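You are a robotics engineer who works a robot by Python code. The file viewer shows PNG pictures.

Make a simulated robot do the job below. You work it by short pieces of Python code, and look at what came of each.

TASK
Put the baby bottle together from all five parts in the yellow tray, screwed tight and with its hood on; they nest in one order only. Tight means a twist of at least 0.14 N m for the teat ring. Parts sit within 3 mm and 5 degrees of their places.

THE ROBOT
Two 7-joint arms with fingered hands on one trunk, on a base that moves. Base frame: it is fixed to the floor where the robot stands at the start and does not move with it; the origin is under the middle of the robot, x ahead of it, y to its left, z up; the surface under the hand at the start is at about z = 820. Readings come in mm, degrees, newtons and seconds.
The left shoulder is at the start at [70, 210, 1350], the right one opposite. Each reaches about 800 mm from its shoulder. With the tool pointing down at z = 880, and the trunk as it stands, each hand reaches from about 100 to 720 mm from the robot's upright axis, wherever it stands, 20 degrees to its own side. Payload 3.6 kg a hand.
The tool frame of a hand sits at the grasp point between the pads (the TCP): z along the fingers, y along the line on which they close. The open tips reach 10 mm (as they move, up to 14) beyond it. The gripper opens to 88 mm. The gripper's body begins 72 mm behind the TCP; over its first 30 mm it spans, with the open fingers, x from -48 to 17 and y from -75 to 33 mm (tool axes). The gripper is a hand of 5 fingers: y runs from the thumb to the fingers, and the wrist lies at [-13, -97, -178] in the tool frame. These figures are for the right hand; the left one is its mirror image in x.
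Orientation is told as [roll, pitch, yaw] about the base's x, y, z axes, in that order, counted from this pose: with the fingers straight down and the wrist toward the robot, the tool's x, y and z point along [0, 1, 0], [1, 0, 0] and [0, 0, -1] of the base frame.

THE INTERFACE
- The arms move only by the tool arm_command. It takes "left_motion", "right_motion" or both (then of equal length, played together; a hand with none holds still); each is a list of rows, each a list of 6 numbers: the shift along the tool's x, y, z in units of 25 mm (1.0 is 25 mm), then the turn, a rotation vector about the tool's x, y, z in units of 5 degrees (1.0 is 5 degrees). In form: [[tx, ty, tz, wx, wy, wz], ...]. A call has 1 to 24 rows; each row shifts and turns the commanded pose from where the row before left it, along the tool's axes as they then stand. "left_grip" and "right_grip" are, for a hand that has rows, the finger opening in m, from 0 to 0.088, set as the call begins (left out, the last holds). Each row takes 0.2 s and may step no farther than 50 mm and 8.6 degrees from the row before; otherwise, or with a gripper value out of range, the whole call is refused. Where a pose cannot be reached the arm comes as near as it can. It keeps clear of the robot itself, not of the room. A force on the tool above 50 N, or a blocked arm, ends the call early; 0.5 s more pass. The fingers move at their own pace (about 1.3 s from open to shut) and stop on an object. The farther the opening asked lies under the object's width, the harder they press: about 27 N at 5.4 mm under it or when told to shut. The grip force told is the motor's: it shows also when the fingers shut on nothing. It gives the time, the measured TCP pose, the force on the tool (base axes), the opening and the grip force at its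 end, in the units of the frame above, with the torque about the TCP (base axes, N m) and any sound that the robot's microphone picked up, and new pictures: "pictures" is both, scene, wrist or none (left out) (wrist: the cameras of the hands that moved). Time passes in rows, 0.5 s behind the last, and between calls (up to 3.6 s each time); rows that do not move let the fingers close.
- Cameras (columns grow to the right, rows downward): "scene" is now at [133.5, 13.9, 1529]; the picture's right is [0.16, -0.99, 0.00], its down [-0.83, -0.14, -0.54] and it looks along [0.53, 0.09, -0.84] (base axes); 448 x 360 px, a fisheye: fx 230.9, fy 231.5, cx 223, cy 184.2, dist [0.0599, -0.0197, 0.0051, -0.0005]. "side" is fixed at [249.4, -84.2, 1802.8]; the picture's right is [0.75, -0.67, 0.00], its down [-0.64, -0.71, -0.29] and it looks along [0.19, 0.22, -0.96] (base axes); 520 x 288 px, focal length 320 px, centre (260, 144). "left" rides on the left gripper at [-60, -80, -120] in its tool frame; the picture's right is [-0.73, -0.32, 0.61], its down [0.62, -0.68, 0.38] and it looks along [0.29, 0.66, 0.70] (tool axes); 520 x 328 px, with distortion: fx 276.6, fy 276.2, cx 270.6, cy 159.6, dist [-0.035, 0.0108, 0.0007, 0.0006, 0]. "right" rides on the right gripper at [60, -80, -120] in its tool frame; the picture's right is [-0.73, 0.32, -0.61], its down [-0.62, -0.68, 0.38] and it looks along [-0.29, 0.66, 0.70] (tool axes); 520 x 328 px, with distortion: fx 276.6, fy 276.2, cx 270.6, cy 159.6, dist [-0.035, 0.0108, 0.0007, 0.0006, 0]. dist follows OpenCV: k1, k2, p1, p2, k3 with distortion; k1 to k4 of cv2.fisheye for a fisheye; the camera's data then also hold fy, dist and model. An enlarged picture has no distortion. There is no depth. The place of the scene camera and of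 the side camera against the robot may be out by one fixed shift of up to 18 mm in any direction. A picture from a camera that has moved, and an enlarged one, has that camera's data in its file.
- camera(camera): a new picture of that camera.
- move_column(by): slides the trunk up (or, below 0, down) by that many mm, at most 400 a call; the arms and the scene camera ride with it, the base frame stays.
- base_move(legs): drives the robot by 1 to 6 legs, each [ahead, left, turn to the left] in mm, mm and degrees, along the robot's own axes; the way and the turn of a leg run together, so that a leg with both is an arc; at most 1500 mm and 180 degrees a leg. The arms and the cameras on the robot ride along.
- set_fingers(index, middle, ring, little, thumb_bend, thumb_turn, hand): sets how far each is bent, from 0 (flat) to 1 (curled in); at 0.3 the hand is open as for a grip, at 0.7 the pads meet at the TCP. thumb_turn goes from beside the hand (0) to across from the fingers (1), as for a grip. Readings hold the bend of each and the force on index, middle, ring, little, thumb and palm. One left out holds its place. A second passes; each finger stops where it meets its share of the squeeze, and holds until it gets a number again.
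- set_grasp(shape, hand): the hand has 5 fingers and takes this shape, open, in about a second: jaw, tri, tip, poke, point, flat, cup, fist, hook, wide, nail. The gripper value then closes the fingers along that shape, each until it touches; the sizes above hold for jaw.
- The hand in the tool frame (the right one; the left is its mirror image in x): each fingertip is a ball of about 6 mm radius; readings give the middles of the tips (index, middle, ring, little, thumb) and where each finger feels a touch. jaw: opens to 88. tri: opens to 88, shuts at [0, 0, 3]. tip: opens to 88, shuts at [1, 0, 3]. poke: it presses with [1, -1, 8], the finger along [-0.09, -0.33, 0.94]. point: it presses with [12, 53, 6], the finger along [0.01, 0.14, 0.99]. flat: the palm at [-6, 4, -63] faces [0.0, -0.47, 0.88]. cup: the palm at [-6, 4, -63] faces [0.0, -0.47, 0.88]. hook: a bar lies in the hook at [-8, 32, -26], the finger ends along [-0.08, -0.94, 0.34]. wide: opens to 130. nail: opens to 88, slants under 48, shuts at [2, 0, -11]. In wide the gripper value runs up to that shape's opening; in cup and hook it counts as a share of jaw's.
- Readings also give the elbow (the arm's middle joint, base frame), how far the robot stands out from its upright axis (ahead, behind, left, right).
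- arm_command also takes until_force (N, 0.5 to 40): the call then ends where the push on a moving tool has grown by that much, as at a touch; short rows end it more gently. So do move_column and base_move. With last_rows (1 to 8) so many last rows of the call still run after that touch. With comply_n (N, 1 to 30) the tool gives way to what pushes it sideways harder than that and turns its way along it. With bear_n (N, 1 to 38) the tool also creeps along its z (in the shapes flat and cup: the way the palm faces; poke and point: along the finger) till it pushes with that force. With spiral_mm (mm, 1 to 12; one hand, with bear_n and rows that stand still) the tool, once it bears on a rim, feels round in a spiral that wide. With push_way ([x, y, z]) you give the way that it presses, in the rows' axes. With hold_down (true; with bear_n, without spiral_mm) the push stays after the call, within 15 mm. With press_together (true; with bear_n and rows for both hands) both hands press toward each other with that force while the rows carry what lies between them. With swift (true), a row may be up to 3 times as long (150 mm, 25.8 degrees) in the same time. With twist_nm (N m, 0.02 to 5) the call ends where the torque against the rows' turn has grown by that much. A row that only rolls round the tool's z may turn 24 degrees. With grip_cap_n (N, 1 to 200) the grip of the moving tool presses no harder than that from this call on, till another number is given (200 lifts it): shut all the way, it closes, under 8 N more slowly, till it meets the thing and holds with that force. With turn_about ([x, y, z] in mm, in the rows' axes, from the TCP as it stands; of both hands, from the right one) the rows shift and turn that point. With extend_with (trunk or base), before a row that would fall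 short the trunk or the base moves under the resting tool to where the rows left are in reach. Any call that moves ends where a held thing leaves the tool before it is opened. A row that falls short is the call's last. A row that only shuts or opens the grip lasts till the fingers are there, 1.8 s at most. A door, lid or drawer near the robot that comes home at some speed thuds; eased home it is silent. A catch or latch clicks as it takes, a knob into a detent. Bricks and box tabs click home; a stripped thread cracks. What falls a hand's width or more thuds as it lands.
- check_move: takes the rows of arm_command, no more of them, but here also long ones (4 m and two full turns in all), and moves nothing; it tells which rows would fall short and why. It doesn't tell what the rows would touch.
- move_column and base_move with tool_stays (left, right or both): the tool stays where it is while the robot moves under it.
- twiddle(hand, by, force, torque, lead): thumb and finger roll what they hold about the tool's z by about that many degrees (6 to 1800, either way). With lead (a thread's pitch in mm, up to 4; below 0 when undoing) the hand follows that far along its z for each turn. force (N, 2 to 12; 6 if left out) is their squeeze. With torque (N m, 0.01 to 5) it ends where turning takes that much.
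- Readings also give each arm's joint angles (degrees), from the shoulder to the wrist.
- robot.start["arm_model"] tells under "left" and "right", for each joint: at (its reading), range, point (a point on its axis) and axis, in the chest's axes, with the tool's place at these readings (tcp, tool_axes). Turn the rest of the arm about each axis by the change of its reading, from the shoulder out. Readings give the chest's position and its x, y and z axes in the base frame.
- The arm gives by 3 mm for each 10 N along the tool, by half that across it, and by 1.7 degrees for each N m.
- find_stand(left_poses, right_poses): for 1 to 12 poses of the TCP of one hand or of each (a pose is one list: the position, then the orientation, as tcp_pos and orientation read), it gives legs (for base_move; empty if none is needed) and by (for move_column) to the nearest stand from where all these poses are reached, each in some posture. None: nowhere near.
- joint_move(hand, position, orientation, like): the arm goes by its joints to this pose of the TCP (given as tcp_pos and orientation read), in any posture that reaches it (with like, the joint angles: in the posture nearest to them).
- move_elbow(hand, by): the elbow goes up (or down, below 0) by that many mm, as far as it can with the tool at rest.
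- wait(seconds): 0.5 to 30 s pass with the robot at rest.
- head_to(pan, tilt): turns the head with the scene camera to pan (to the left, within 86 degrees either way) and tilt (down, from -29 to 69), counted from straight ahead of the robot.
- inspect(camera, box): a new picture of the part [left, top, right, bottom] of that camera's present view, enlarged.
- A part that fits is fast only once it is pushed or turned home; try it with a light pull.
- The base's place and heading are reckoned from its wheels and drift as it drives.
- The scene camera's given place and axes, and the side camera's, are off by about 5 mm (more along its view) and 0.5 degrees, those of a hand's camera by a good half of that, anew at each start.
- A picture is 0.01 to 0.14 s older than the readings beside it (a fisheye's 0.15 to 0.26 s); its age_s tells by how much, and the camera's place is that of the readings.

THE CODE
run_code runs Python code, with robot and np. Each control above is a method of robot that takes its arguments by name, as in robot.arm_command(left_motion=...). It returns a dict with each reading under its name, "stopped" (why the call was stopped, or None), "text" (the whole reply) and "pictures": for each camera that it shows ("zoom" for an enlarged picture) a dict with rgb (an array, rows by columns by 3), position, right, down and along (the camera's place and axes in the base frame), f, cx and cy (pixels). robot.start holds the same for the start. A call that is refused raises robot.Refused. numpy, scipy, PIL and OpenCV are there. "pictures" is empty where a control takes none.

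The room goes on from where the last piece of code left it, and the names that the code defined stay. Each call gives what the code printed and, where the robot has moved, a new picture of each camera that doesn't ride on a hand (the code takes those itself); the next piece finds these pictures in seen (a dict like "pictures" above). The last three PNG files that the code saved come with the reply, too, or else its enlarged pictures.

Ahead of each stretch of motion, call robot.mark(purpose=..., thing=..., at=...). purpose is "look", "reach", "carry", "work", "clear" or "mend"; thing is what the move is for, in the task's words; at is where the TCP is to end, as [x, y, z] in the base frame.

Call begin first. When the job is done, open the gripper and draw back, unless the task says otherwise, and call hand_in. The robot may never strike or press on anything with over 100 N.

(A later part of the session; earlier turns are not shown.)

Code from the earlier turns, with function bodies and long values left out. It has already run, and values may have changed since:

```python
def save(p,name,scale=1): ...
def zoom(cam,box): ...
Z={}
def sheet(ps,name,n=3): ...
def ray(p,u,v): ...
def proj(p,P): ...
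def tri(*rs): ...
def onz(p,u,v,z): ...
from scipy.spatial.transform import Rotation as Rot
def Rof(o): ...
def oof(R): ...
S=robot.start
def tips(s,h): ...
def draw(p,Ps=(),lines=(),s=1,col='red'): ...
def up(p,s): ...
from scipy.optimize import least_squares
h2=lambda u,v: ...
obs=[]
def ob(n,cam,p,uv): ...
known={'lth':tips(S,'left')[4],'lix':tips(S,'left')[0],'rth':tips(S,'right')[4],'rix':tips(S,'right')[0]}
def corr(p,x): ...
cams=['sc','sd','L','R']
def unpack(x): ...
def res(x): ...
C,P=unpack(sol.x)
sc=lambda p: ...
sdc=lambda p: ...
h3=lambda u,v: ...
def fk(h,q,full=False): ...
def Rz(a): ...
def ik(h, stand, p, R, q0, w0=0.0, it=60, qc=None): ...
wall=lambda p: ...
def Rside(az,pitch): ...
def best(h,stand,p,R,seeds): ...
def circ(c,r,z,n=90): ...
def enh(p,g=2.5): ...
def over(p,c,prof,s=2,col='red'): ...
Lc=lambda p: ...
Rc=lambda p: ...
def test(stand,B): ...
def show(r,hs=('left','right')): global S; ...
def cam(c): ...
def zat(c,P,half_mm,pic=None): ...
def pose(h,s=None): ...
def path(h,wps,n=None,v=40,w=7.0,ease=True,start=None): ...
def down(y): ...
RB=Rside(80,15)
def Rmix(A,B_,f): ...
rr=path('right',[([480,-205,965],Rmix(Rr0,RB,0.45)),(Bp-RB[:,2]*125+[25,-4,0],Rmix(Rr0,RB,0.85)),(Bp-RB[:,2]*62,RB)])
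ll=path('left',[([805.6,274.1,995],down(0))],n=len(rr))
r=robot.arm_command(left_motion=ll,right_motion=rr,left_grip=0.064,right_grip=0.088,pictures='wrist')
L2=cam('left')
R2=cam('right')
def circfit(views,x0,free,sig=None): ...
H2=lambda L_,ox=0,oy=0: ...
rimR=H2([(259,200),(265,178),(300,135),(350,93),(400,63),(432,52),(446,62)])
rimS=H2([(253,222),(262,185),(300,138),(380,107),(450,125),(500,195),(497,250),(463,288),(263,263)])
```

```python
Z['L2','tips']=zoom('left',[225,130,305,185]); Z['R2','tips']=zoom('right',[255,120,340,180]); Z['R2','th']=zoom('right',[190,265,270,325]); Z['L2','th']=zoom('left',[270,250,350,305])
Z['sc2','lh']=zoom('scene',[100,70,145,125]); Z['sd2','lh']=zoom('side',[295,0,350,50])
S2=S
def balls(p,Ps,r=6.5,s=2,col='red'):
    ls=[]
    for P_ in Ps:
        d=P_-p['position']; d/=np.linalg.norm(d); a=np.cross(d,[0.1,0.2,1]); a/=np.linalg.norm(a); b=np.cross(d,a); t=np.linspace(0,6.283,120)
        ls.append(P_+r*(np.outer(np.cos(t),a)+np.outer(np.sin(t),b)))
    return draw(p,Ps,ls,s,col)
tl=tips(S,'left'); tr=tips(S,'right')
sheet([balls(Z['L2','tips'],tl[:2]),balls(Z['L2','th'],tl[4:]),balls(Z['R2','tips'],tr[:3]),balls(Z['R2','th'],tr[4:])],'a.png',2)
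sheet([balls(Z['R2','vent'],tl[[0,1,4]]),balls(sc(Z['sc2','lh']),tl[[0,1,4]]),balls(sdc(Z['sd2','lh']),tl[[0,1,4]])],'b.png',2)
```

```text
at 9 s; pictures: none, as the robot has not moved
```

View /workdir/runs/start0/a.png

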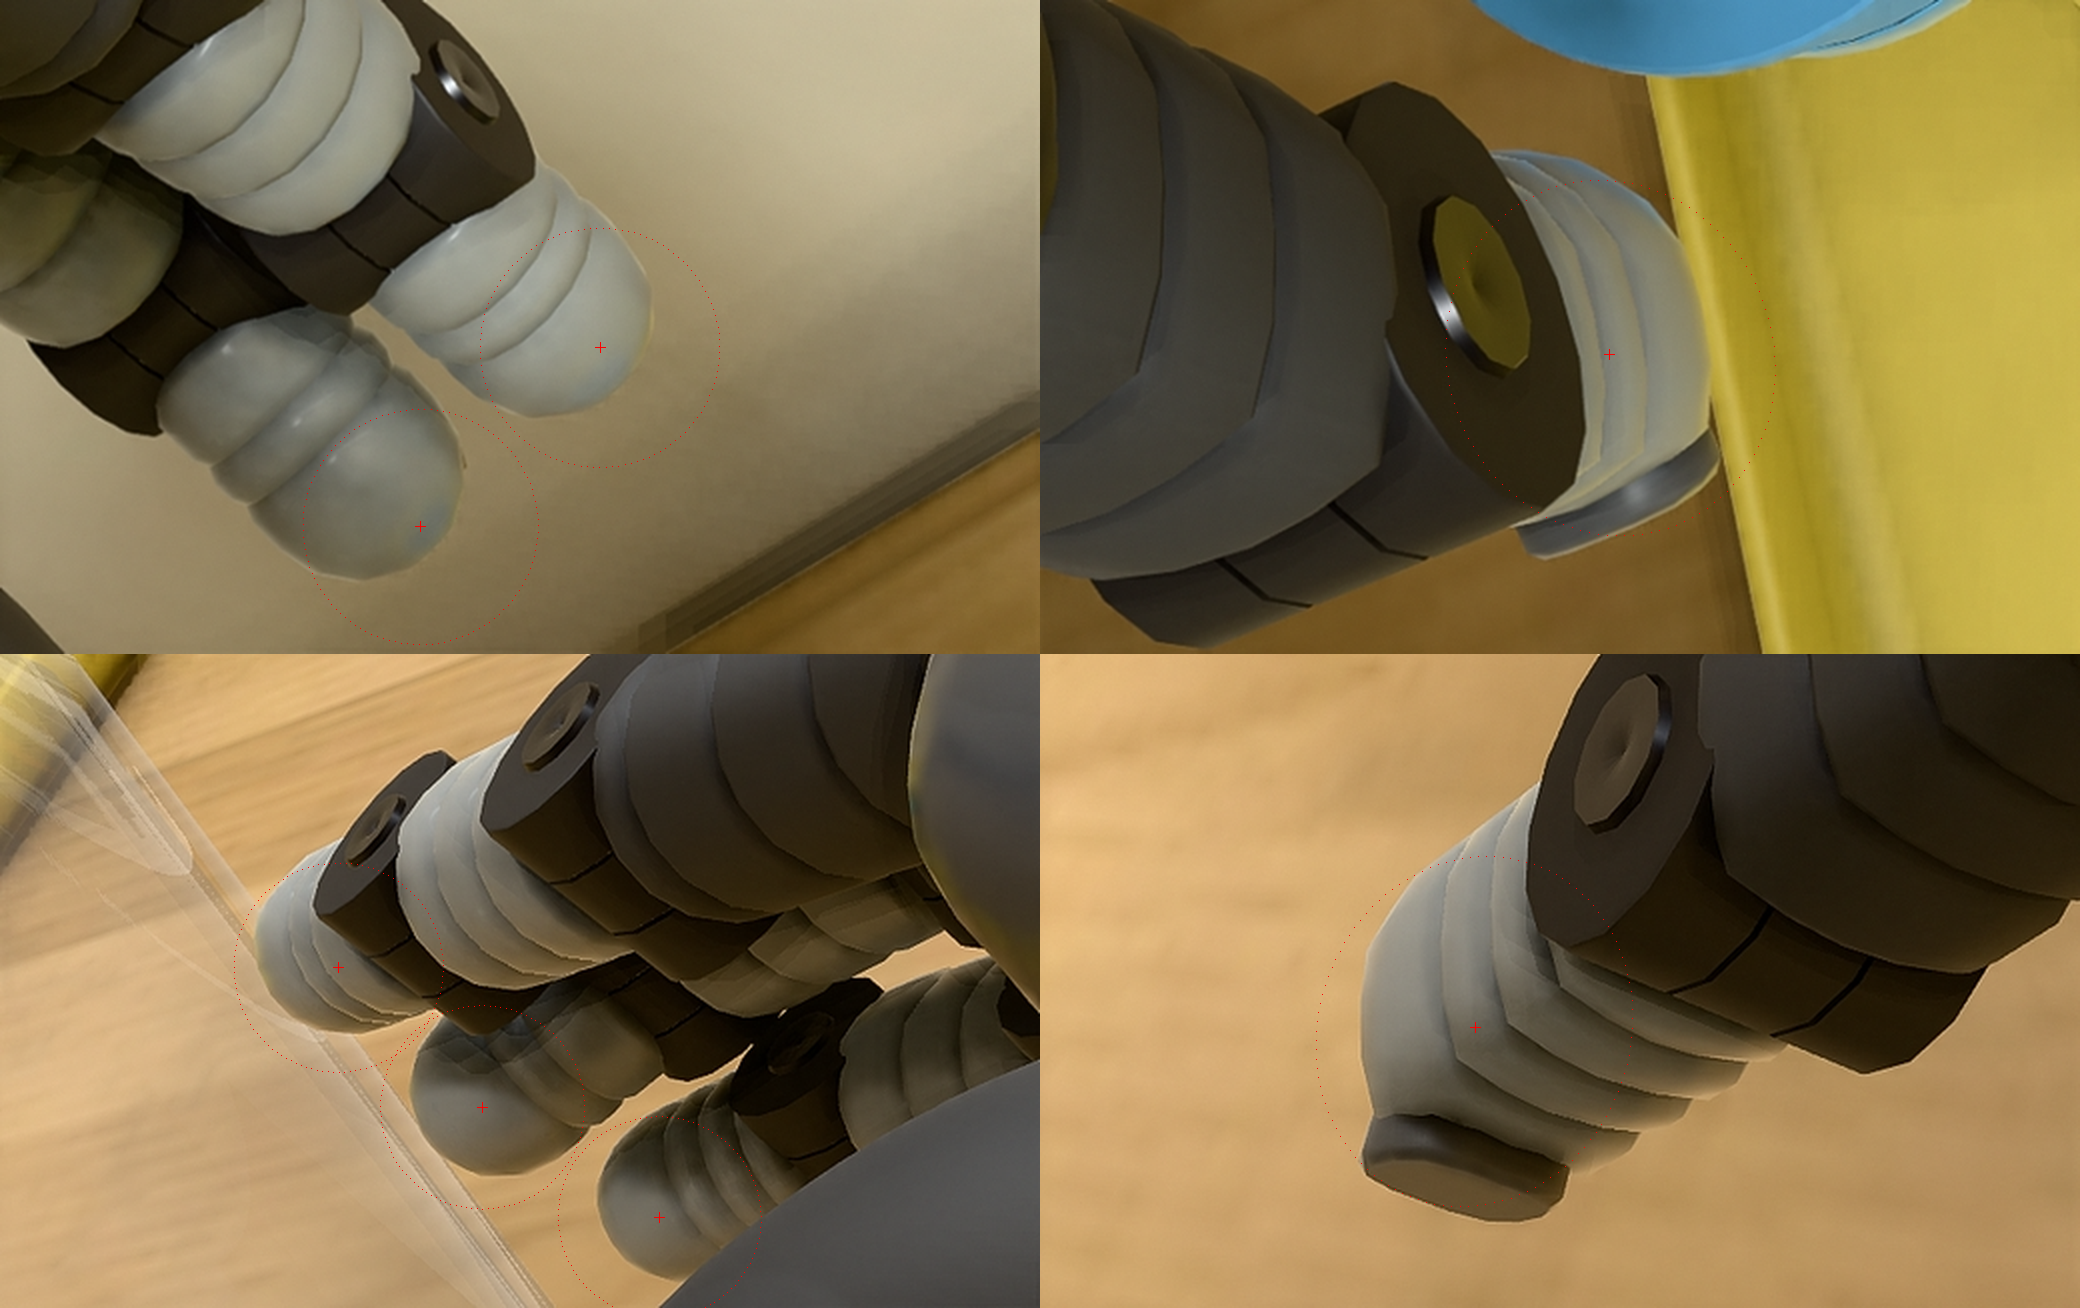

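View /workdir/runs/start0/b.png

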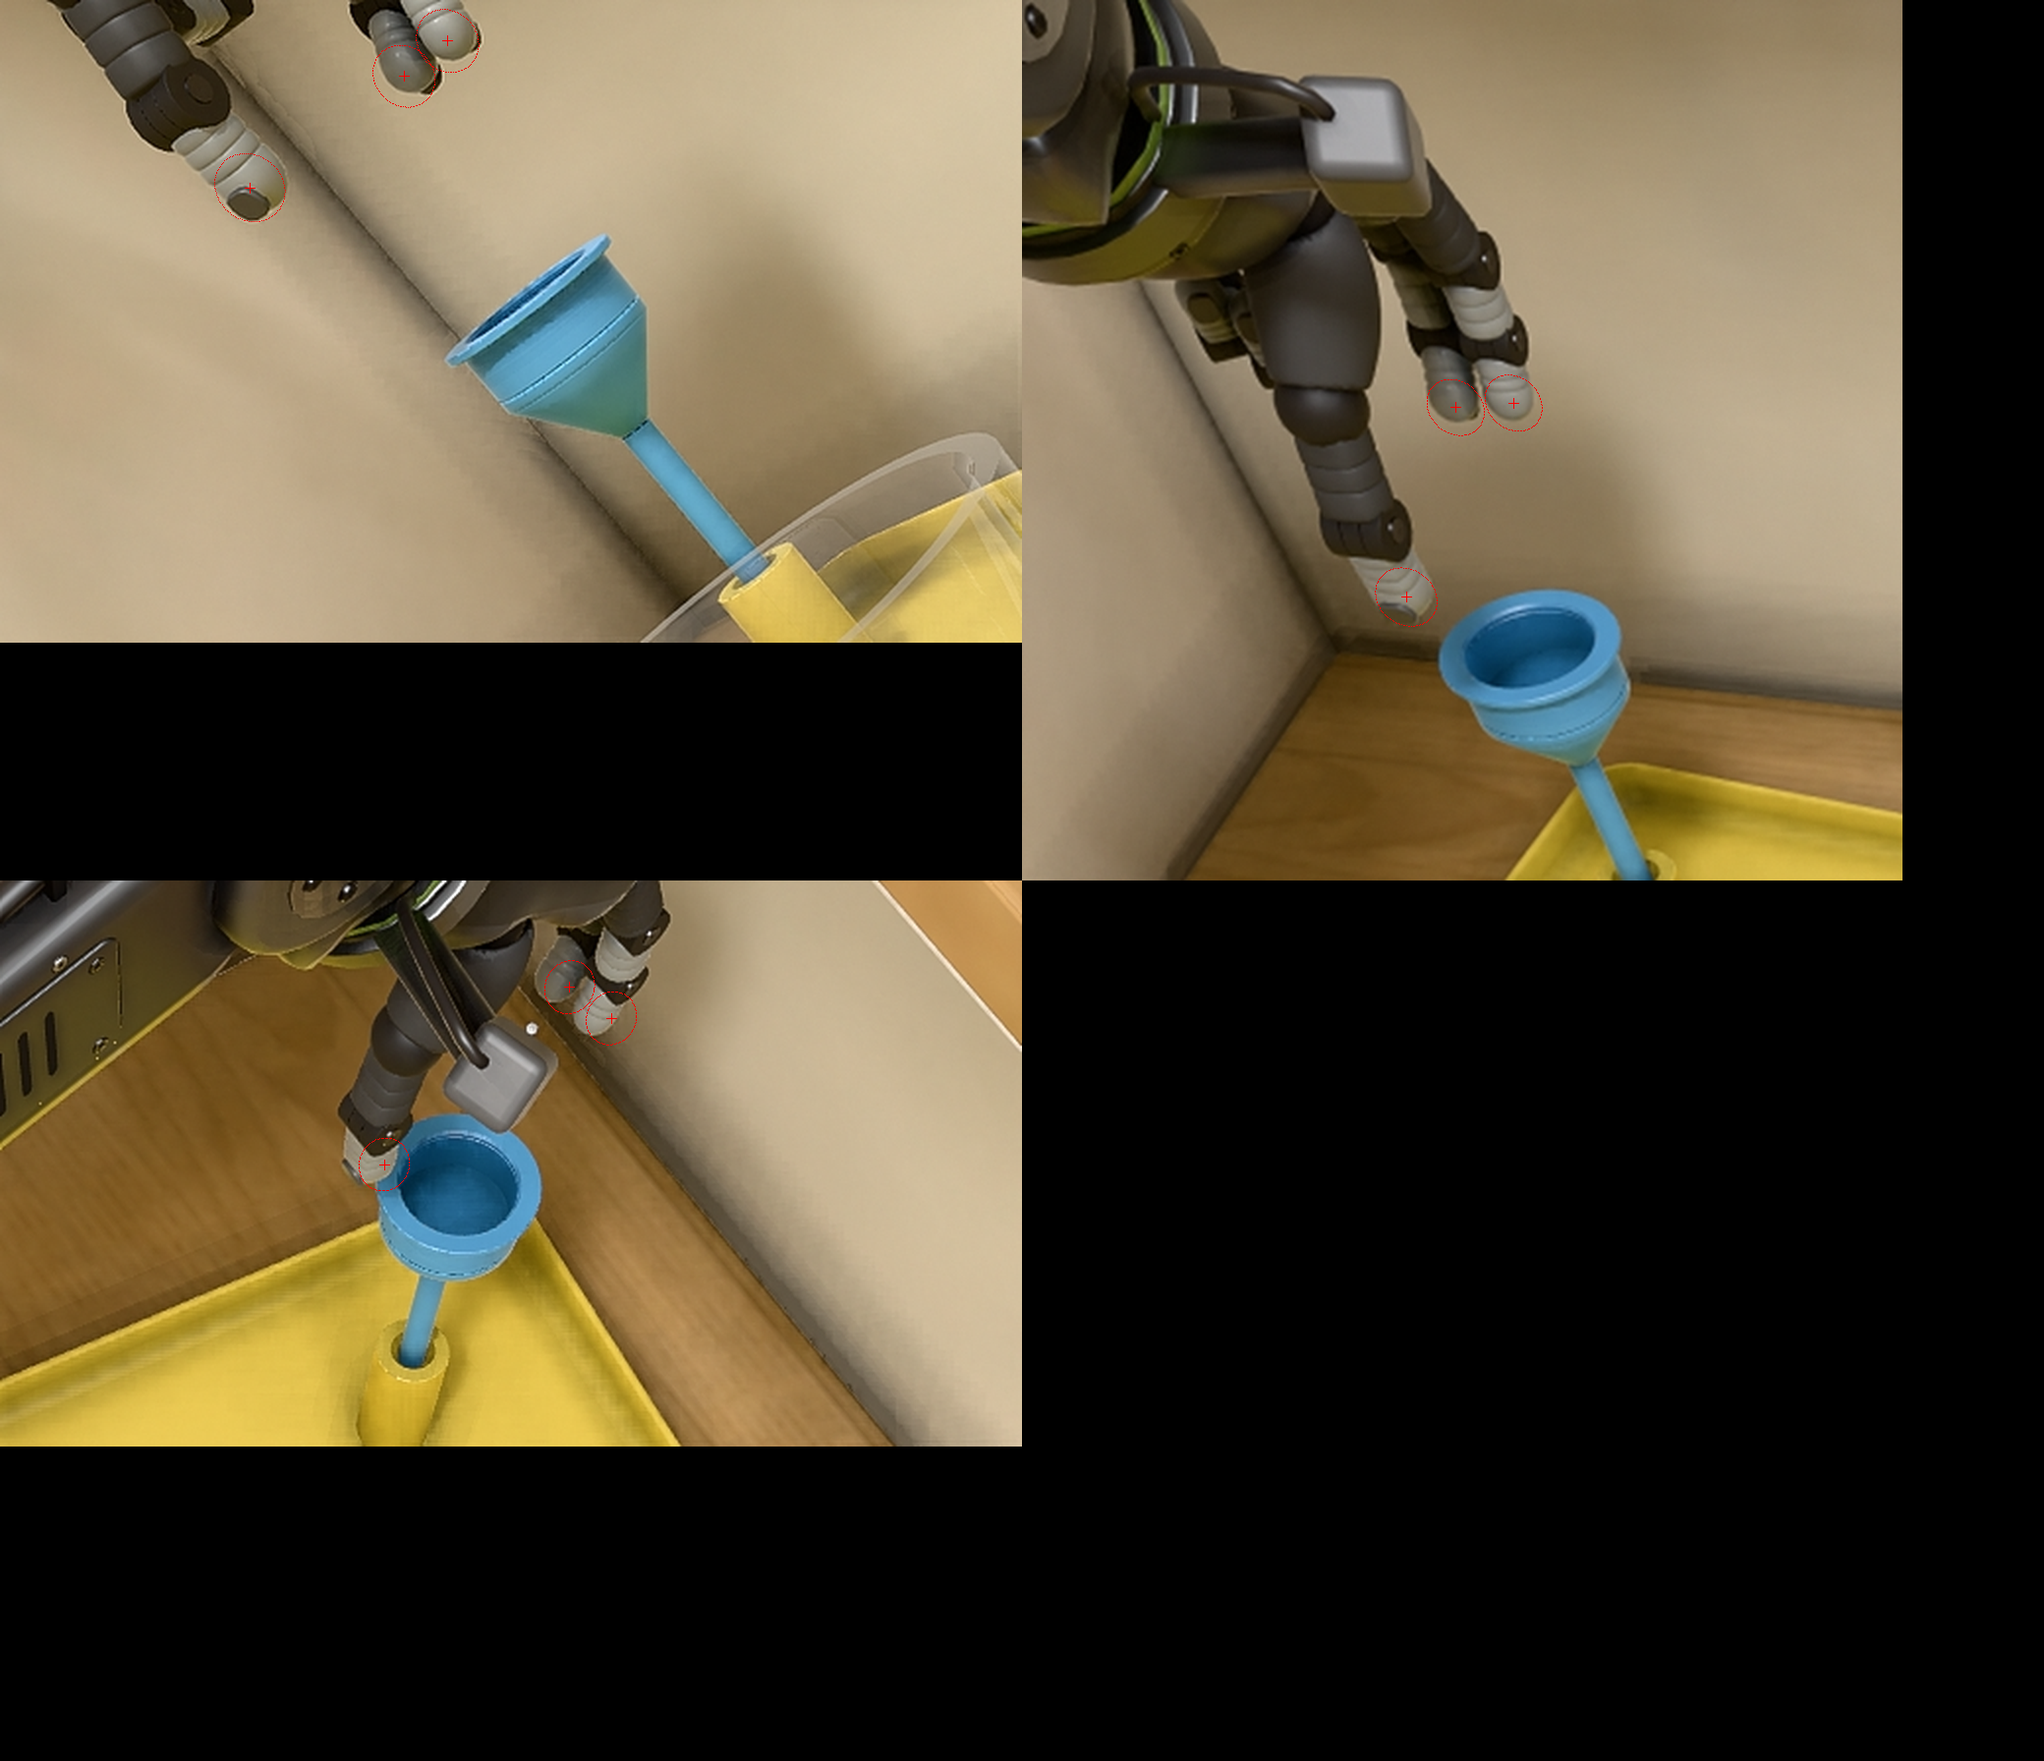

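```python
from scipy.ndimage import map_coordinates, gaussian_filter
def snap(p,px,w=3):
    """move clicked points to the nearest strong edge"""
    a=gaussian_filter(p['rgb'].astype(float),(0.8,0.8,0)); gy,gx=np.gradient(a,axis=(0,1)); out=[]
    for u,v in px:
        iu,iv=int(round(u)),int(round(v)); sl=np.s_[max(iv-w,0):iv+w+1,max(iu-w,0):iu+w+1]
        M=np.array([[(gx[sl]**2).sum(),(gx[sl]*gy[sl]).sum()],[(gx[sl]*gy[sl]).sum(),(gy[sl]**2).sum()]]); n=np.linalg.eigh(M)[1][:,1]
        t=np.arange(-w,w+.01,.1); xs,ys=u+t*n[0],v+t*n[1]
        g=sum((map_coordinates(gx[...,c],[ys,xs],order=3)*n[0]+map_coordinates(gy[...,c],[ys,xs],order=3)*n[1])**2 for c in range(3))
        i=np.argmax(g); out.append((xs[i],ys[i]))
    return out
def cres(p,x,px):
    c=proj(p,circ(x,x[3],x[2],360)); d=(x[:3]-p['position'])@p['along']; px=np.array(px)
    i=((c[None]-px[:,None])**2).sum(2).argmin(1); t=c[(i+1)%360]-c[i-1]; t/=np.linalg.norm(t,axis=1)[:,None]; e=px-c[i]
    return (t[:,0]*e[:,1]-t[:,1]*e[:,0])*d/p['f']
PO=[];CO=[];KN=[]   # point obs, circle obs, known points: (name, camera, epoch, pic, pixels)
for n,c,p,uv in obs:
    if n in known: KN.append((known[n],c,0,p,uv,1.5))
    else: PO.append((n,c,0,p,uv,1.5 if n in('t1','t2','t3') else 0.6))
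for P_,c,p,uv,s_ in [(tl[0],'L',Z['L2','tips'],(548,314),.6),(tl[1],'L',Z['L2','tips'],(360,476),.6),(tl[4],'L',Z['L2','th'],(515,335),.8),
  (tr[0],'R',Z['R2','tips'],(345,289),.6),(tr[1],'R',Z['R2','tips'],(498,434),.6),(tr[2],'R',Z['R2','tips'],(684,541),.6),(tr[4],'R',Z['R2','th'],(475,366),.8),
  (tl[0],'R',Z['R2','vent'],(457,35),.8),(tl[1],'R',Z['R2','vent'],(413,67),.8),(tl[4],'R',Z['R2','vent'],(257,186),.8),
  (tl[0],'sc',Z['sc2','lh'],(496,404),.8),(tl[1],'sc',Z['sc2','lh'],(438,405),.8),(tl[4],'sc',Z['sc2','lh'],(389,605),.8),
  (tl[0],'sd',Z['sd2','lh'],(605,136),.8),(tl[1],'sd',Z['sd2','lh'],(565,103),.8),(tl[4],'sd',Z['sd2','lh'],(375,282),.8)]: KN.append((P_,c,1,p,h2(*uv),s_))
PO+= [('vent','R',1,Z['R2','vent'],h2(534,303),.5),('vent','sc',1,Z['sc2','lh'],h2(517,657),.5),('vent','sd',1,Z['sd2','lh'],h2(469,309),.5),
      ('hold','R',1,Z['R2','vent'],h2(768,582),.5),('hold','L',1,Z['L2','vent'],h2(778,397),.5),
      ('ins','L',1,Z['L2','ins'],h2(556,851-654),.4),('ins','L',1,Z['L1','ins'],h2(1481-1040,221),.4),('ins','R',1,Z['R2','tray'],h2(486,862-654),.6),
      ('ring','R',1,Z['R2','tray'],h2(335,1128-654),.6),('teat','R',1,Z['R2','hood'],h2(305,221),.8)]
def addc(n,c,e,p,px,w=2): CO.append((n,c,e,p,snap(p,px,w)))
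addc('vent','L',1,Z['L2','vent'],H2([(262,275),(275,185),(330,95),(400,42),(490,21),(570,40),(400,490),(330,442),(280,365),(460,504)]))
addc('vent','L',0,Z['L','vent'],H2([(312,270),(330,215),(380,150),(440,108),(480,102),(512,120),(325,305)]))
addc('ringh','L',1,Z['L1','ring'],H2([(341,975),(360,895),(420,820),(490,790),(570,800),(615,855),(622,920),(590,1000),(520,1060),(450,1080),(380,1055)],0,654))
addc('ringh','L',0,Z['L','ring'],H2([(338,975),(370,905),(450,843),(540,818),(610,845),(629,900),(590,975),(510,1035),(430,1056),(360,1030)],0,654))
addc('disc','L',1,Z['L2','ins'],H2([(298,905),(330,815),(430,735),(570,700),(720,728),(830,820),(866,930),(830,1030),(720,1106),(590,1128),(450,1097)],0,654))
addc('disc','L',1,Z['L1','ins'],H2([(1418,345),(1450,415),(1500,434),(1580,400),(1650,325),(1690,230),(1670,165),(1610,142),(1550,158)],1040,0))
CO.append(('rim','R',1,Z['R2','bottle'],rimR)); CO.append(('rim','sc',1,Z['sc2','bottle'],rimS))
link={'vent':'vent','ringh':'ring','disc':'ins'}
PP={k:v for k,v in P.items() if k not in known}; PP['rim']=np.array([443.5,5.7,949.5])
def BA():
    global C,PP,CR,OD
    names=sorted(PP); cn=sorted({o[0] for o in CO}); r0={'vent':22.3,'ringh':19,'disc':15.5,'rim':23}
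    def un(x):
        C={c:np.r_[x[6*i:6*i+6],x[24:27] if c in('sc','sd') else np.zeros(3)] for i,c in enumerate(cams)}
        k=30+3*len(names); P_=dict(zip(names,x[30:k].reshape(-1,3))); y=x[k:].reshape(-1,2)
        CR={n:np.r_[P_[link.get(n,n)]+[0,0,y[i,1] if n=='disc' else 0],y[i,0]] for i,n in enumerate(cn)}
        return C,x[27:30],P_,CR,y
    def W(P_,od,c,e):  # present frame -> frame in which this picture's pose is told
        if c=='sd' or e==0: return Rz(od[2])@P_+[od[0],od[1],0]
        return P_
    def res(x):
        C,od,P_,CR,y=un(x); r=[]
        for n,c,e,p,uv,s_ in PO:
            q=corr(p,C[c]); X=W(P_[n],od,c,e); r+=list((proj(q,X)[0]-uv)/p['f']*((X-q['position'])@q['along'])/s_)
        for X,c,e,p,uv,s_ in KN:
            q=corr(p,C[c]); X=W(X,od,c,e) if e else X; r+=list((proj(q,X)[0]-uv)/p['f']*((X-q['position'])@q['along'])/s_)
        for n,c,e,p,px in CO:
            X=CR[n].copy(); X[:3]=W(X[:3],od,c,e); r+=list(cres(corr(p,C[c]),X,px)/0.6)
        for i,c in enumerate(cams): r+=list(x[6*i:6*i+6]/(np.array([3,3,5,.35,.35,.35])*(1 if i<2 else .6)))
        r+=list(x[24:27]/9)+list(od/[2,2,.2])+[y[i,1]*(0 if n=='disc' else 1) for i,n in enumerate(cn)]
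        return np.array(r)
    x0=np.r_[np.zeros(30),np.ravel([PP[n] for n in names]),np.ravel([[r0[n],-11 if n=='disc' else 0] for n in cn])]
    s=least_squares(res,x0,loss='soft_l1',f_scale=2); C,OD,PP,CR,_=un(s.x)
    sd_=np.sqrt(np.diag(np.linalg.inv(s.jac.T@s.jac)))
    np.set_printoptions(precision=2); print('cost',s.cost,len(s.fun),'od',OD); print(C); print(CR)
    for i,n in enumerate(names): print(n,PP[n],sd_[30+3*i:33+3*i])
    return s
s_=BA(); print(np.round(s_.fun[np.abs(s_.fun)>2],1),np.nonzero(np.abs(s_.fun)>2))
```

```text
cost 46.8042905480776 252 od [-1.08 -0.28  0.09]
{'sc': array([-0.3 , -0.04, -1.08,  0.24,  0.35, -0.03, -0.72,  4.26, -2.65]), 'sd': array([-1.87,  1.22,  0.83, -0.33,  0.2 , -0.25, -0.72,  4.26, -2.65]), 'L': array([ 3.04,  2.2 ,  4.63, -0.01, -0.12, -0.03,  0.  ,  0.  ,  0.  ]), 'R': array([-1.12,  1.1 , -0.13, -0.06,  0.04, -0.  ,  0.  ,  0.  ,  0.  ])}
{'disc': array([803.26, 164.44, 834.4 ,  15.52]), 'rim': array([443.35,   6.07, 948.23,  23.42]), 'ringh': array([689.29, 174.52, 842.1 ,  19.08]), 'vent': array([811.4 , 273.34, 941.78,  22.76])}
c1 [627.48 -62.46 821.08] [1.81 0.56 3.34]
c2 [ 594.2  -112.58  847.58] [1.84 0.68 3.49]
c3 [ 588.26 -213.61  844.93] [2.54 1.53 4.71]
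c4 [ 602.92 -102.7   825.92] [1.84 0.65 3.58]
c5 [ 591.94 -200.6   823.6 ] [2.48 1.39 4.72]
hold [811.07 272.82 863.89] [0.62 0.45 0.66]
ins [803.26 164.44 845.84] [0.59 0.33 0.62]
rim [443.35   6.07 948.23] [0.87 0.74 0.61]
ring [689.29 174.52 842.1 ] [0.61 0.38 0.66]
t1 [485.78 163.85 834.67] [1.45 1.08 3.42]
t2 [556.74 407.08 831.32] [3.2  3.19 6.53]
t3 [817.81  67.42 838.29] [2.09 0.85 2.34]
teat [604.67 350.7  867.9 ] [0.72 0.68 0.94]
vent [811.4  273.34 941.78] [0.54 0.4  0.55]
[ 3.  -2.  -2.7 -2.8] (array([  1,   4,  18, 110]),)
at 9 s; pictures: none, as the robot has not moved
```

```python
np.set_printoptions(precision=1)
def sim(h,rows):
    p,R=pose(h); out=[]
    for w in rows:
        p=p+R@np.array(w[:3])*25; R=R@Rot.from_rotvec(np.radians(np.array(w[3:])*5)).as_matrix(); out.append((p,R))
    return out
Bc=np.array([443.4,6.1,878.]); fw=np.array([np.cos(np.radians(80)),np.sin(np.radians(80)),0]); la=RB[:,1]
rr=path('right',[(Bc-fw*56-la*20+[0,0,14],RB),(Bc-fw*40-la*2+[0,0,8],RB),(Bc+fw*1,RB)],n=9)
print([round(float(np.linalg.norm((p+np.array(S['right_fingertips'])@R.T-Bc)[:,:2],axis=1).min()-35),1) for p,R in sim('right',rr)])
ll=path('left',[([811.0,273.3,975],down(0)),([811.0,273.3,942.3],down(0))],n=9)
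print(robot.check_move(left_motion=ll,right_motion=rr)['text'][:200])
robot.mark(purpose='reach',thing='vent tube (left) and bottle (right)',at=[811,273,942])
r=robot.arm_command(left_motion=ll,right_motion=rr); show(r); print(r['left_fingertips'])
L3=cam('left'); R3=cam('right')
a=zat('left',[811,273,940],45,L3); b=zat('right',[811,273,940],60,R3); c=zat('scene',[443,6,900],70); d=zat('side',[443,6,900],60)
V=CR['vent']
sheet([over(Lc(a),V,[(V[3],V[2])]),over(Rc(b),V,[(V[3],V[2])])],'a.png',1); sheet([over(sc(c),Bc,[(23.4,948.2),(29,821)],1),over(sdc(d),Bc,[(23.4,948.2),(29,821)],1)],'b.png',2); save(over(Rc(R3),Bc,[(23.4,948.2),(29,821),(29,910)]),'c.png')
```

```text
[14.4, 19.1, 23.8, 26.9, 25.9, 22.2, 15.8, 14.1, 14.7]
every row is in reach
left fingertips at the last pose, as now bent (base frame): [[849.0, 267.0, 941.0], [849.0, 281.0, 941.0], [805.0, 295.0, 990.0], [804.0, 305.0, 996.0], [772.0, 274.0, 942.0]]
ri
t 11.1 stopped: None
left [811.0, 274.5, 943.2] [-0.2, 0.0, 0.4] F [-0.1, -0.2, 0.1] T [-0.02, -0.01, -0.01] gap 62.0 gf 0.1 ff [0.1, 0.1, 0.1, 0.0, 0.0, 0.0] 
   q [58.1, 36.3, -31.8, 41.4, 44.7, -55.6, 1.6] elbow [420.2, 267.7, 1129.3] wall 244
right [443.6, 6.7, 877.8] [75.0, -0.1, -9.7] F [0.2, -0.7, -0.9] T [0.0, 0.01, -0.02] gap 87.5 gf 0.1 ff [0.1, 0.1, 0.0, 0.1, 0.1, 0.1] 
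   q [13.1, 24.1, -67.1, 102.4, -39.3, -14.8, 143.2] elbow [142.5, -379.1, 963.8] 
[[-6.9, 38.4, 3.0], [7.5, 37.2, 3.3], [20.3, -6.2, -45.4], [30.8, -7.4, -52.5], [-0.2, -38.9, 2.4]]
at 11 s; pictures: scene, side, a.png, b.png, c.png
```

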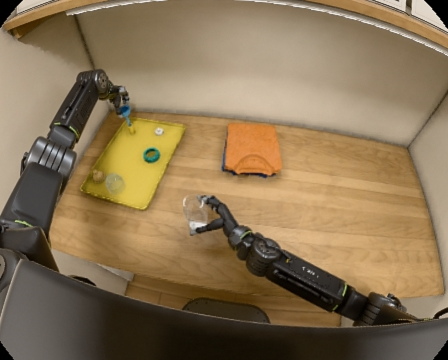

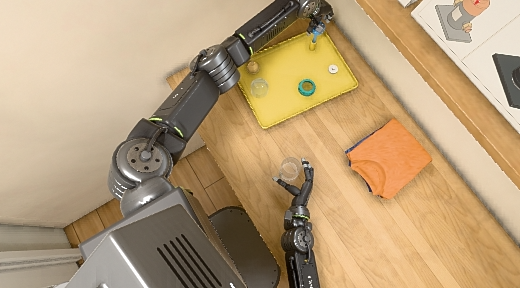

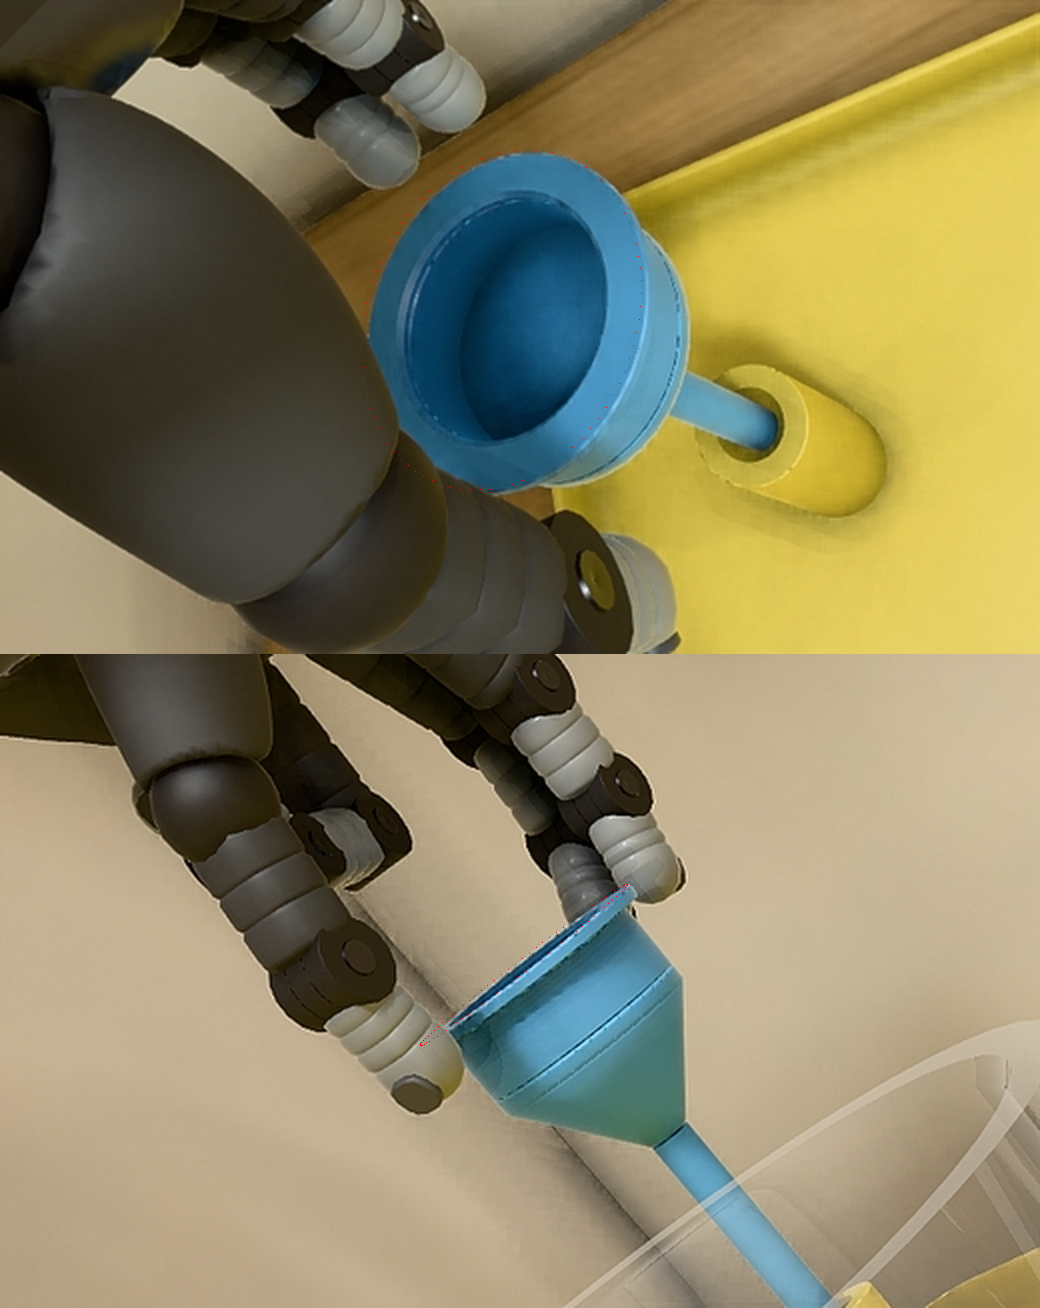

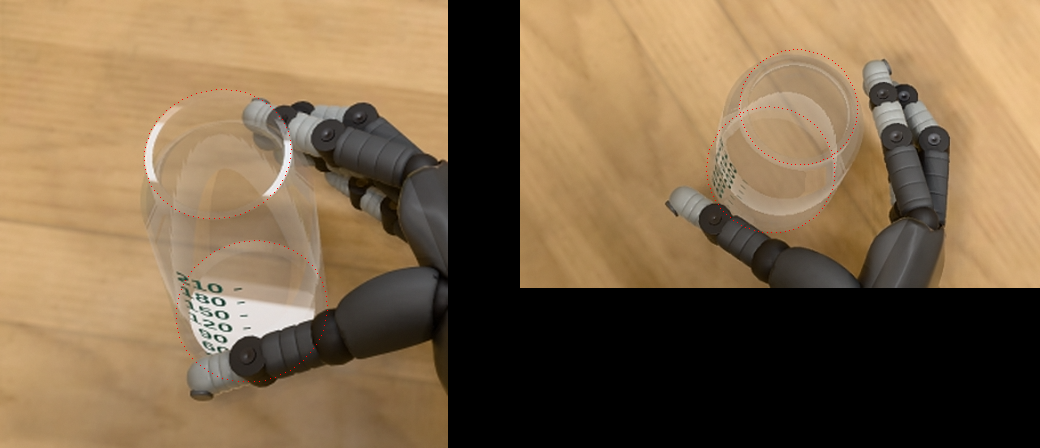

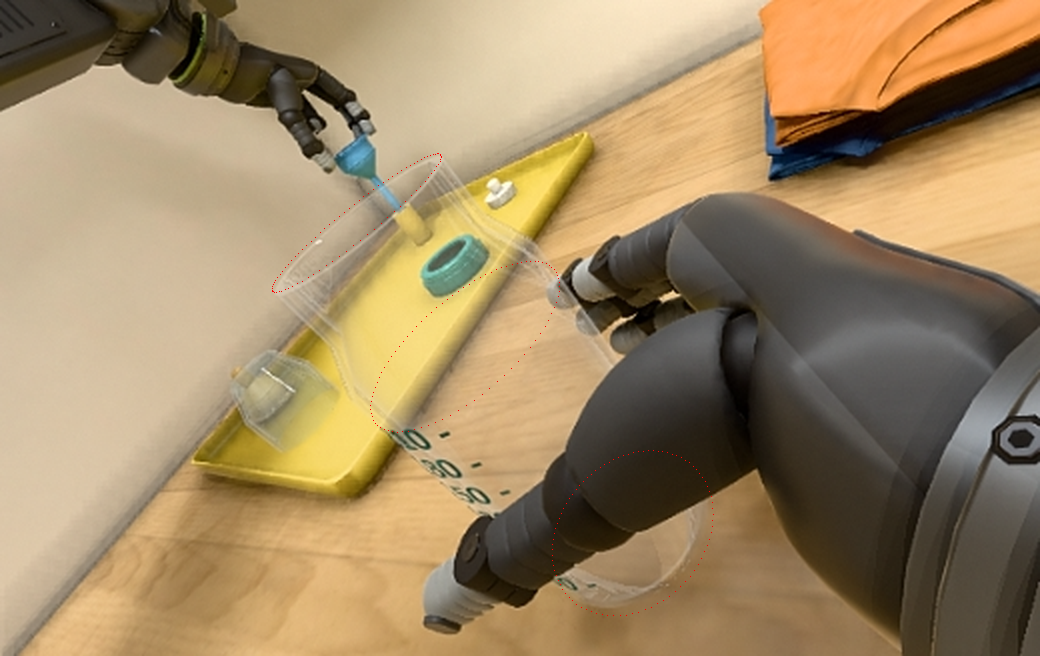

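```python
robot.mark(purpose='reach',thing='bottle',at=[443.6,6.7,878])
r=robot.arm_command(right_motion=[[0]*6],right_grip=0.050,grip_cap_n=24); show(r,['right']); print(r['right_fingertips'])
robot.mark(purpose='reach',thing='vent tube',at=[811,273.5,942])
r=robot.arm_command(left_motion=path('left',[([811.0,273.6,942.2],pose('left')[1])],n=1)+[[0]*6]*4,left_grip=0.038,grip_cap_n=9); show(r); print(r['left_fingertips'])
L4=cam('left'); R4=cam('right')
a=zat('left',[811,273,940],45,L4); b=zat('right',[811,273,920],70,R4); c=zat('scene',[443,6,900],70); d=zat('side',[443,6,900],60)
sheet([over(Lc(a),V,[(V[3],V[2])]),over(Rc(b),V,[(V[3],V[2])])],'a.png',1); sheet([over(sc(c),Bc,[(23.4,948.2),(29,821)],1),over(sdc(d),Bc,[(23.4,948.2),(29,821)],1)],'b.png',2); save(over(Rc(R4),Bc,[(23.4,948.2),(29,821),(29,910)]),'c.png')
```

```text
t 12.8 stopped: None
right [443.7, 6.7, 877.9] [74.9, -0.2, -9.7] F [-0.6, 0.6, 0.3] T [-0.04, -0.02, -0.02] gap 48.6 gf 4.9 ff [5.3, 3.1, 1.7, 0.0, 10.3, 0.0] 
   q [13.1, 24.1, -67.2, 102.4, -39.3, -14.9, 143.1] elbow [142.5, -379.1, 963.8] 
[[4.8, 32.4, 3.9], [-10.3, 33.6, 3.9], [-23.3, 31.5, 0.4], [-35.7, 28.7, -10.4], [0.2, -31.2, 2.8]]
t 14.5 stopped: None
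left [812.4, 273.4, 943.8] [-0.2, 0.0, 0.4] F [0.1, -0.2, 0.3] T [0.0, 0.0, -0.01] gap 38.2 gf 4.1 ff [2.7, 3.3, 0.0, 0.1, 5.9, 0.0] 
   q [58.2, 36.1, -31.9, 41.1, 44.6, -55.4, 1.5] elbow [419.7, 271.1, 1129.9] wall 240
right [443.7, 6.7, 877.8] [74.9, -0.1, -9.7] F [0.0, -0.2, 1.8] T [-0.01, -0.01, -0.03] gap 51.5 gf 8.9 ff [5.1, 3.5, 1.3, 0.1, 9.6, 0.0] 
   q [13.1, 24.1, -67.2, 102.4, -39.3, -14.9, 143.1] elbow [142.5, -379.1, 963.8] 
[[-6.9, 25.3, 2.5], [6.2, 25.6, 3.6], [21.1, -6.3, -52.3], [29.8, -6.0, -57.0], [0.2, -25.3, 1.3]]
at 14 s; pictures: scene, side, a.png, b.png, c.png
```

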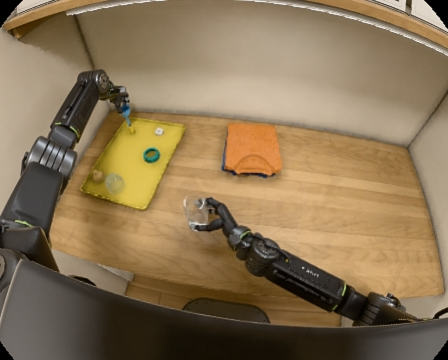

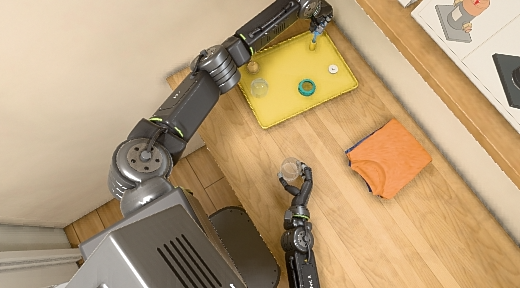

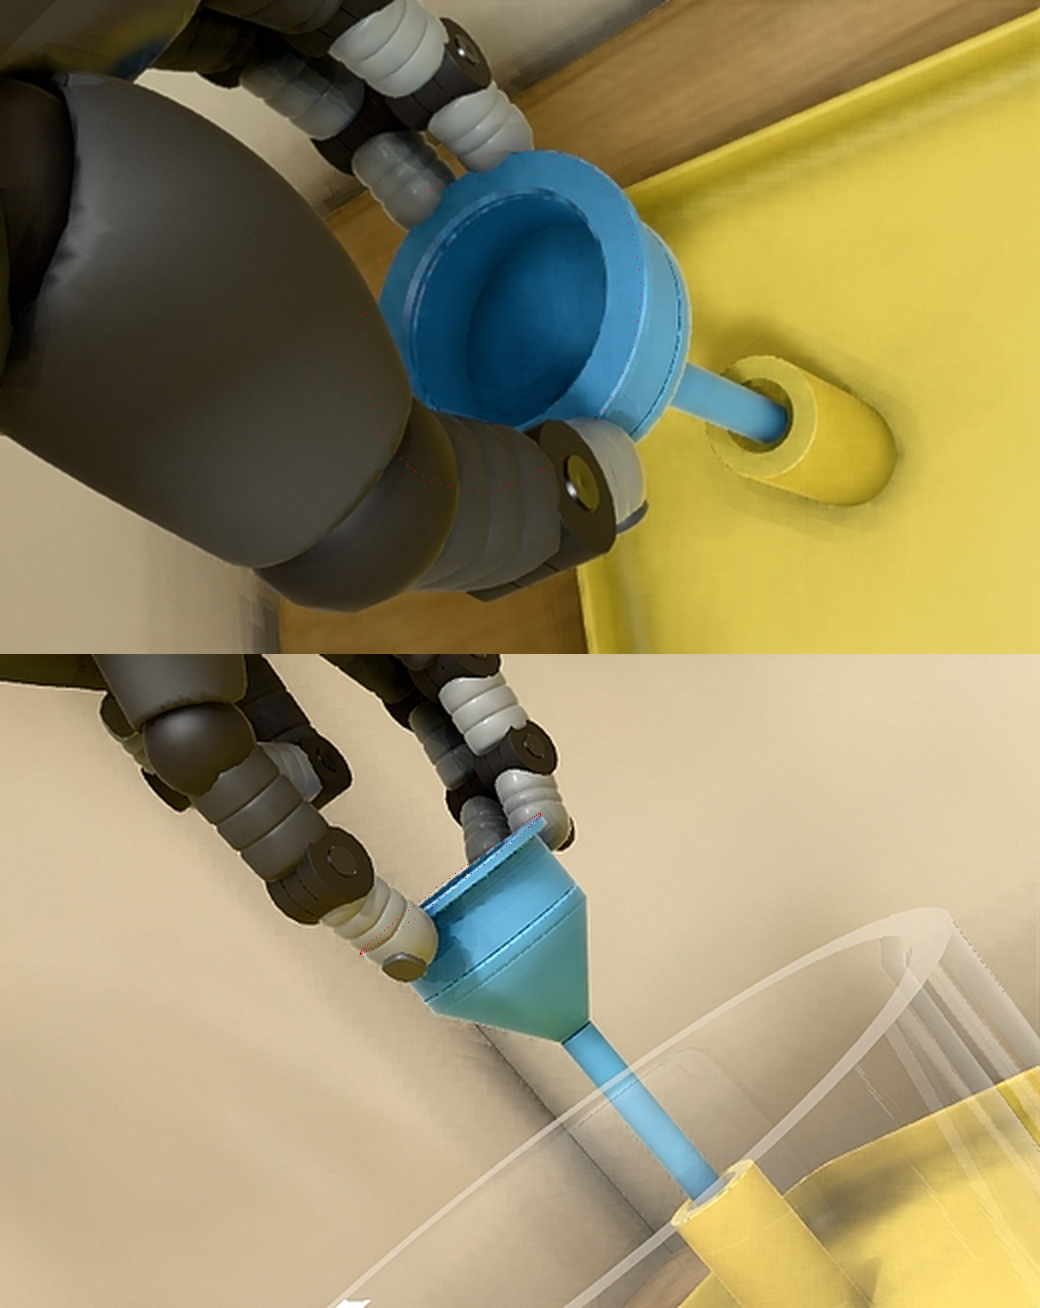

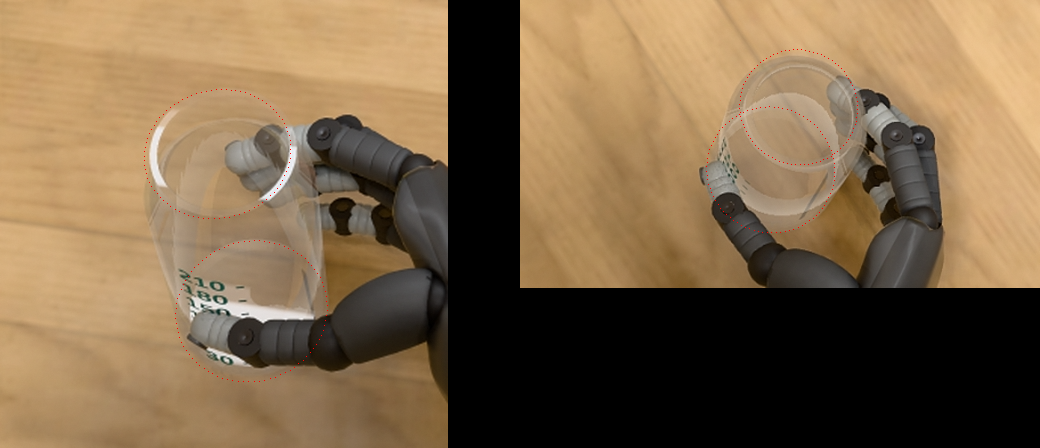

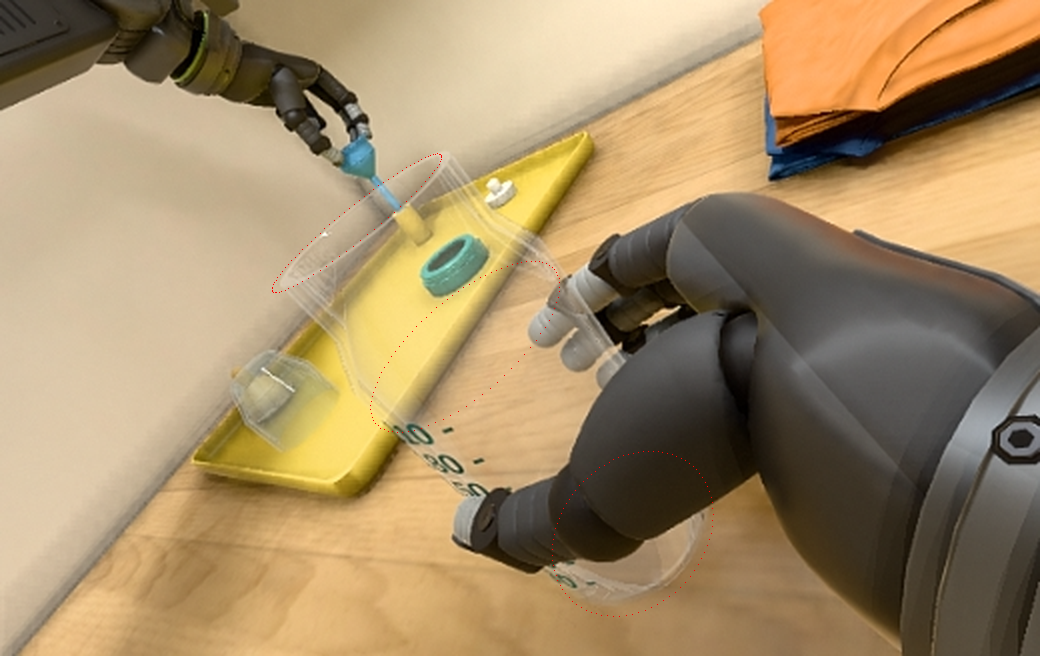

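```python
for Bx in ([444,6],[485,-14]):
    print('---',Bx)
    for y in (-45,-60,-75,-90):
        rows=path('left',[([811,273.5,1000],down(0)),([*Bx,1078],down(y)),([*Bx,952],down(y))],n=22)
        print(y,robot.check_move(left_motion=rows)['text'].split('\n')[0][:170])
    rows=path('left',[([811,273.5,1000],down(0)),([*Bx,1020],down(-70)),([*Bx,938],down(-70))],n=10,ease=False)
    for sgn in (1,-1):
        print(sgn,robot.check_move(left_motion=rows+[[0,0,0,0,0,2*sgn]]*12)['text'].split('\n')[0][:200])
```

```text
--- [444, 6]
-45 left hand would fall short: row 16 (row 16: joint 4 at its end (1 is at the shoulder); short by 19.0 mm and 3.0 degrees; another posture of the arm reaches the last pose;
-60 every row is in reach
-75 every row is in reach
-90 every row is in reach
1 every row is in reach
-1 left hand would fall short: row 22 (row 22: joint 6, 7 at its end (1 is at the shoulder); short by 2.0 mm and 5.0 degrees; another posture of the arm reaches the last pose; with extend_with the robot 
--- [485, -14]
-45 every row is in reach
-60 every row is in reach
-75 every row is in reach
-90 every row is in reach
1 every row is in reach
-1 every row is in reach
at 14 s; pictures: scene, side
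```

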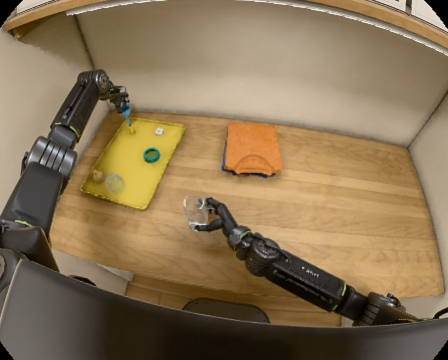

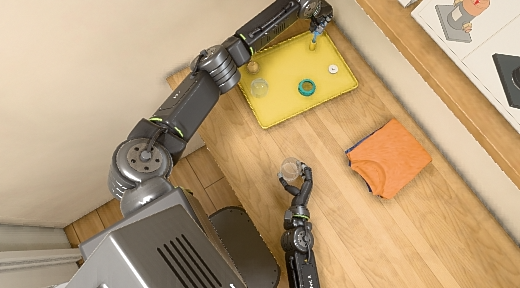

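```python
robot.mark(purpose='carry',thing='vent tube',at=[445,5,952])
p0,Rl=pose('left')
r1=path('left',[(p0+[0,0,52],Rl)],n=5,ease=False); r1=[[0,0,-x/25,0,0,0] for x in (4,8,12,14,16)]
st=sim('left',r1)[-1]
r2=path('left',[([745,228,1058],down(-14)),([560,90,1082],down(-56)),([444.8,5,1078],down(-80))],n=18,start=st)
r=robot.arm_command(left_motion=r1+r2); show(r); print(r['left_fingertips'])
L5=cam('left'); R5=cam('right'); save(L5,'a.png',2); save(R5,'b.png',2); c=zat('scene',[445,5,1000],100); d=zat('side',[445,5,1000],90); sheet([c,d],'c.png',2)
```

```text
t 19.8 stopped: None
left [444.4, 8.2, 1076.7] [0.0, 0.2, -80.0] F [0.1, 0.2, 0.6] T [-0.02, -0.01, 0.0] gap 35.0 gf 1.0 ff [0.0, 0.7, 0.0, 0.0, 0.6, 0.0] 
   q [58.1, 61.4, -51.6, 136.0, 86.7, -70.4, -0.6] elbow [355.0, 371.4, 1170.9] wall 152
right [443.6, 6.6, 877.9] [74.9, -0.2, -9.7] F [0.1, 0.9, 0.6] T [-0.02, -0.03, -0.01] gap 51.3 gf 6.6 ff [3.4, 2.8, 0.9, 0.0, 7.0, 0.1] 
   q [13.1, 24.0, -67.2, 102.2, -39.4, -14.8, 143.2] elbow [144.5, -381.9, 966.2] 
[[-7.9, 21.5, 2.8], [6.5, 23.2, 3.0], [21.2, -5.0, -48.4], [30.1, -7.5, -53.0], [0.4, -24.2, 1.6]]
at 20 s; pictures: scene, side, a.png, b.png, c.png
```

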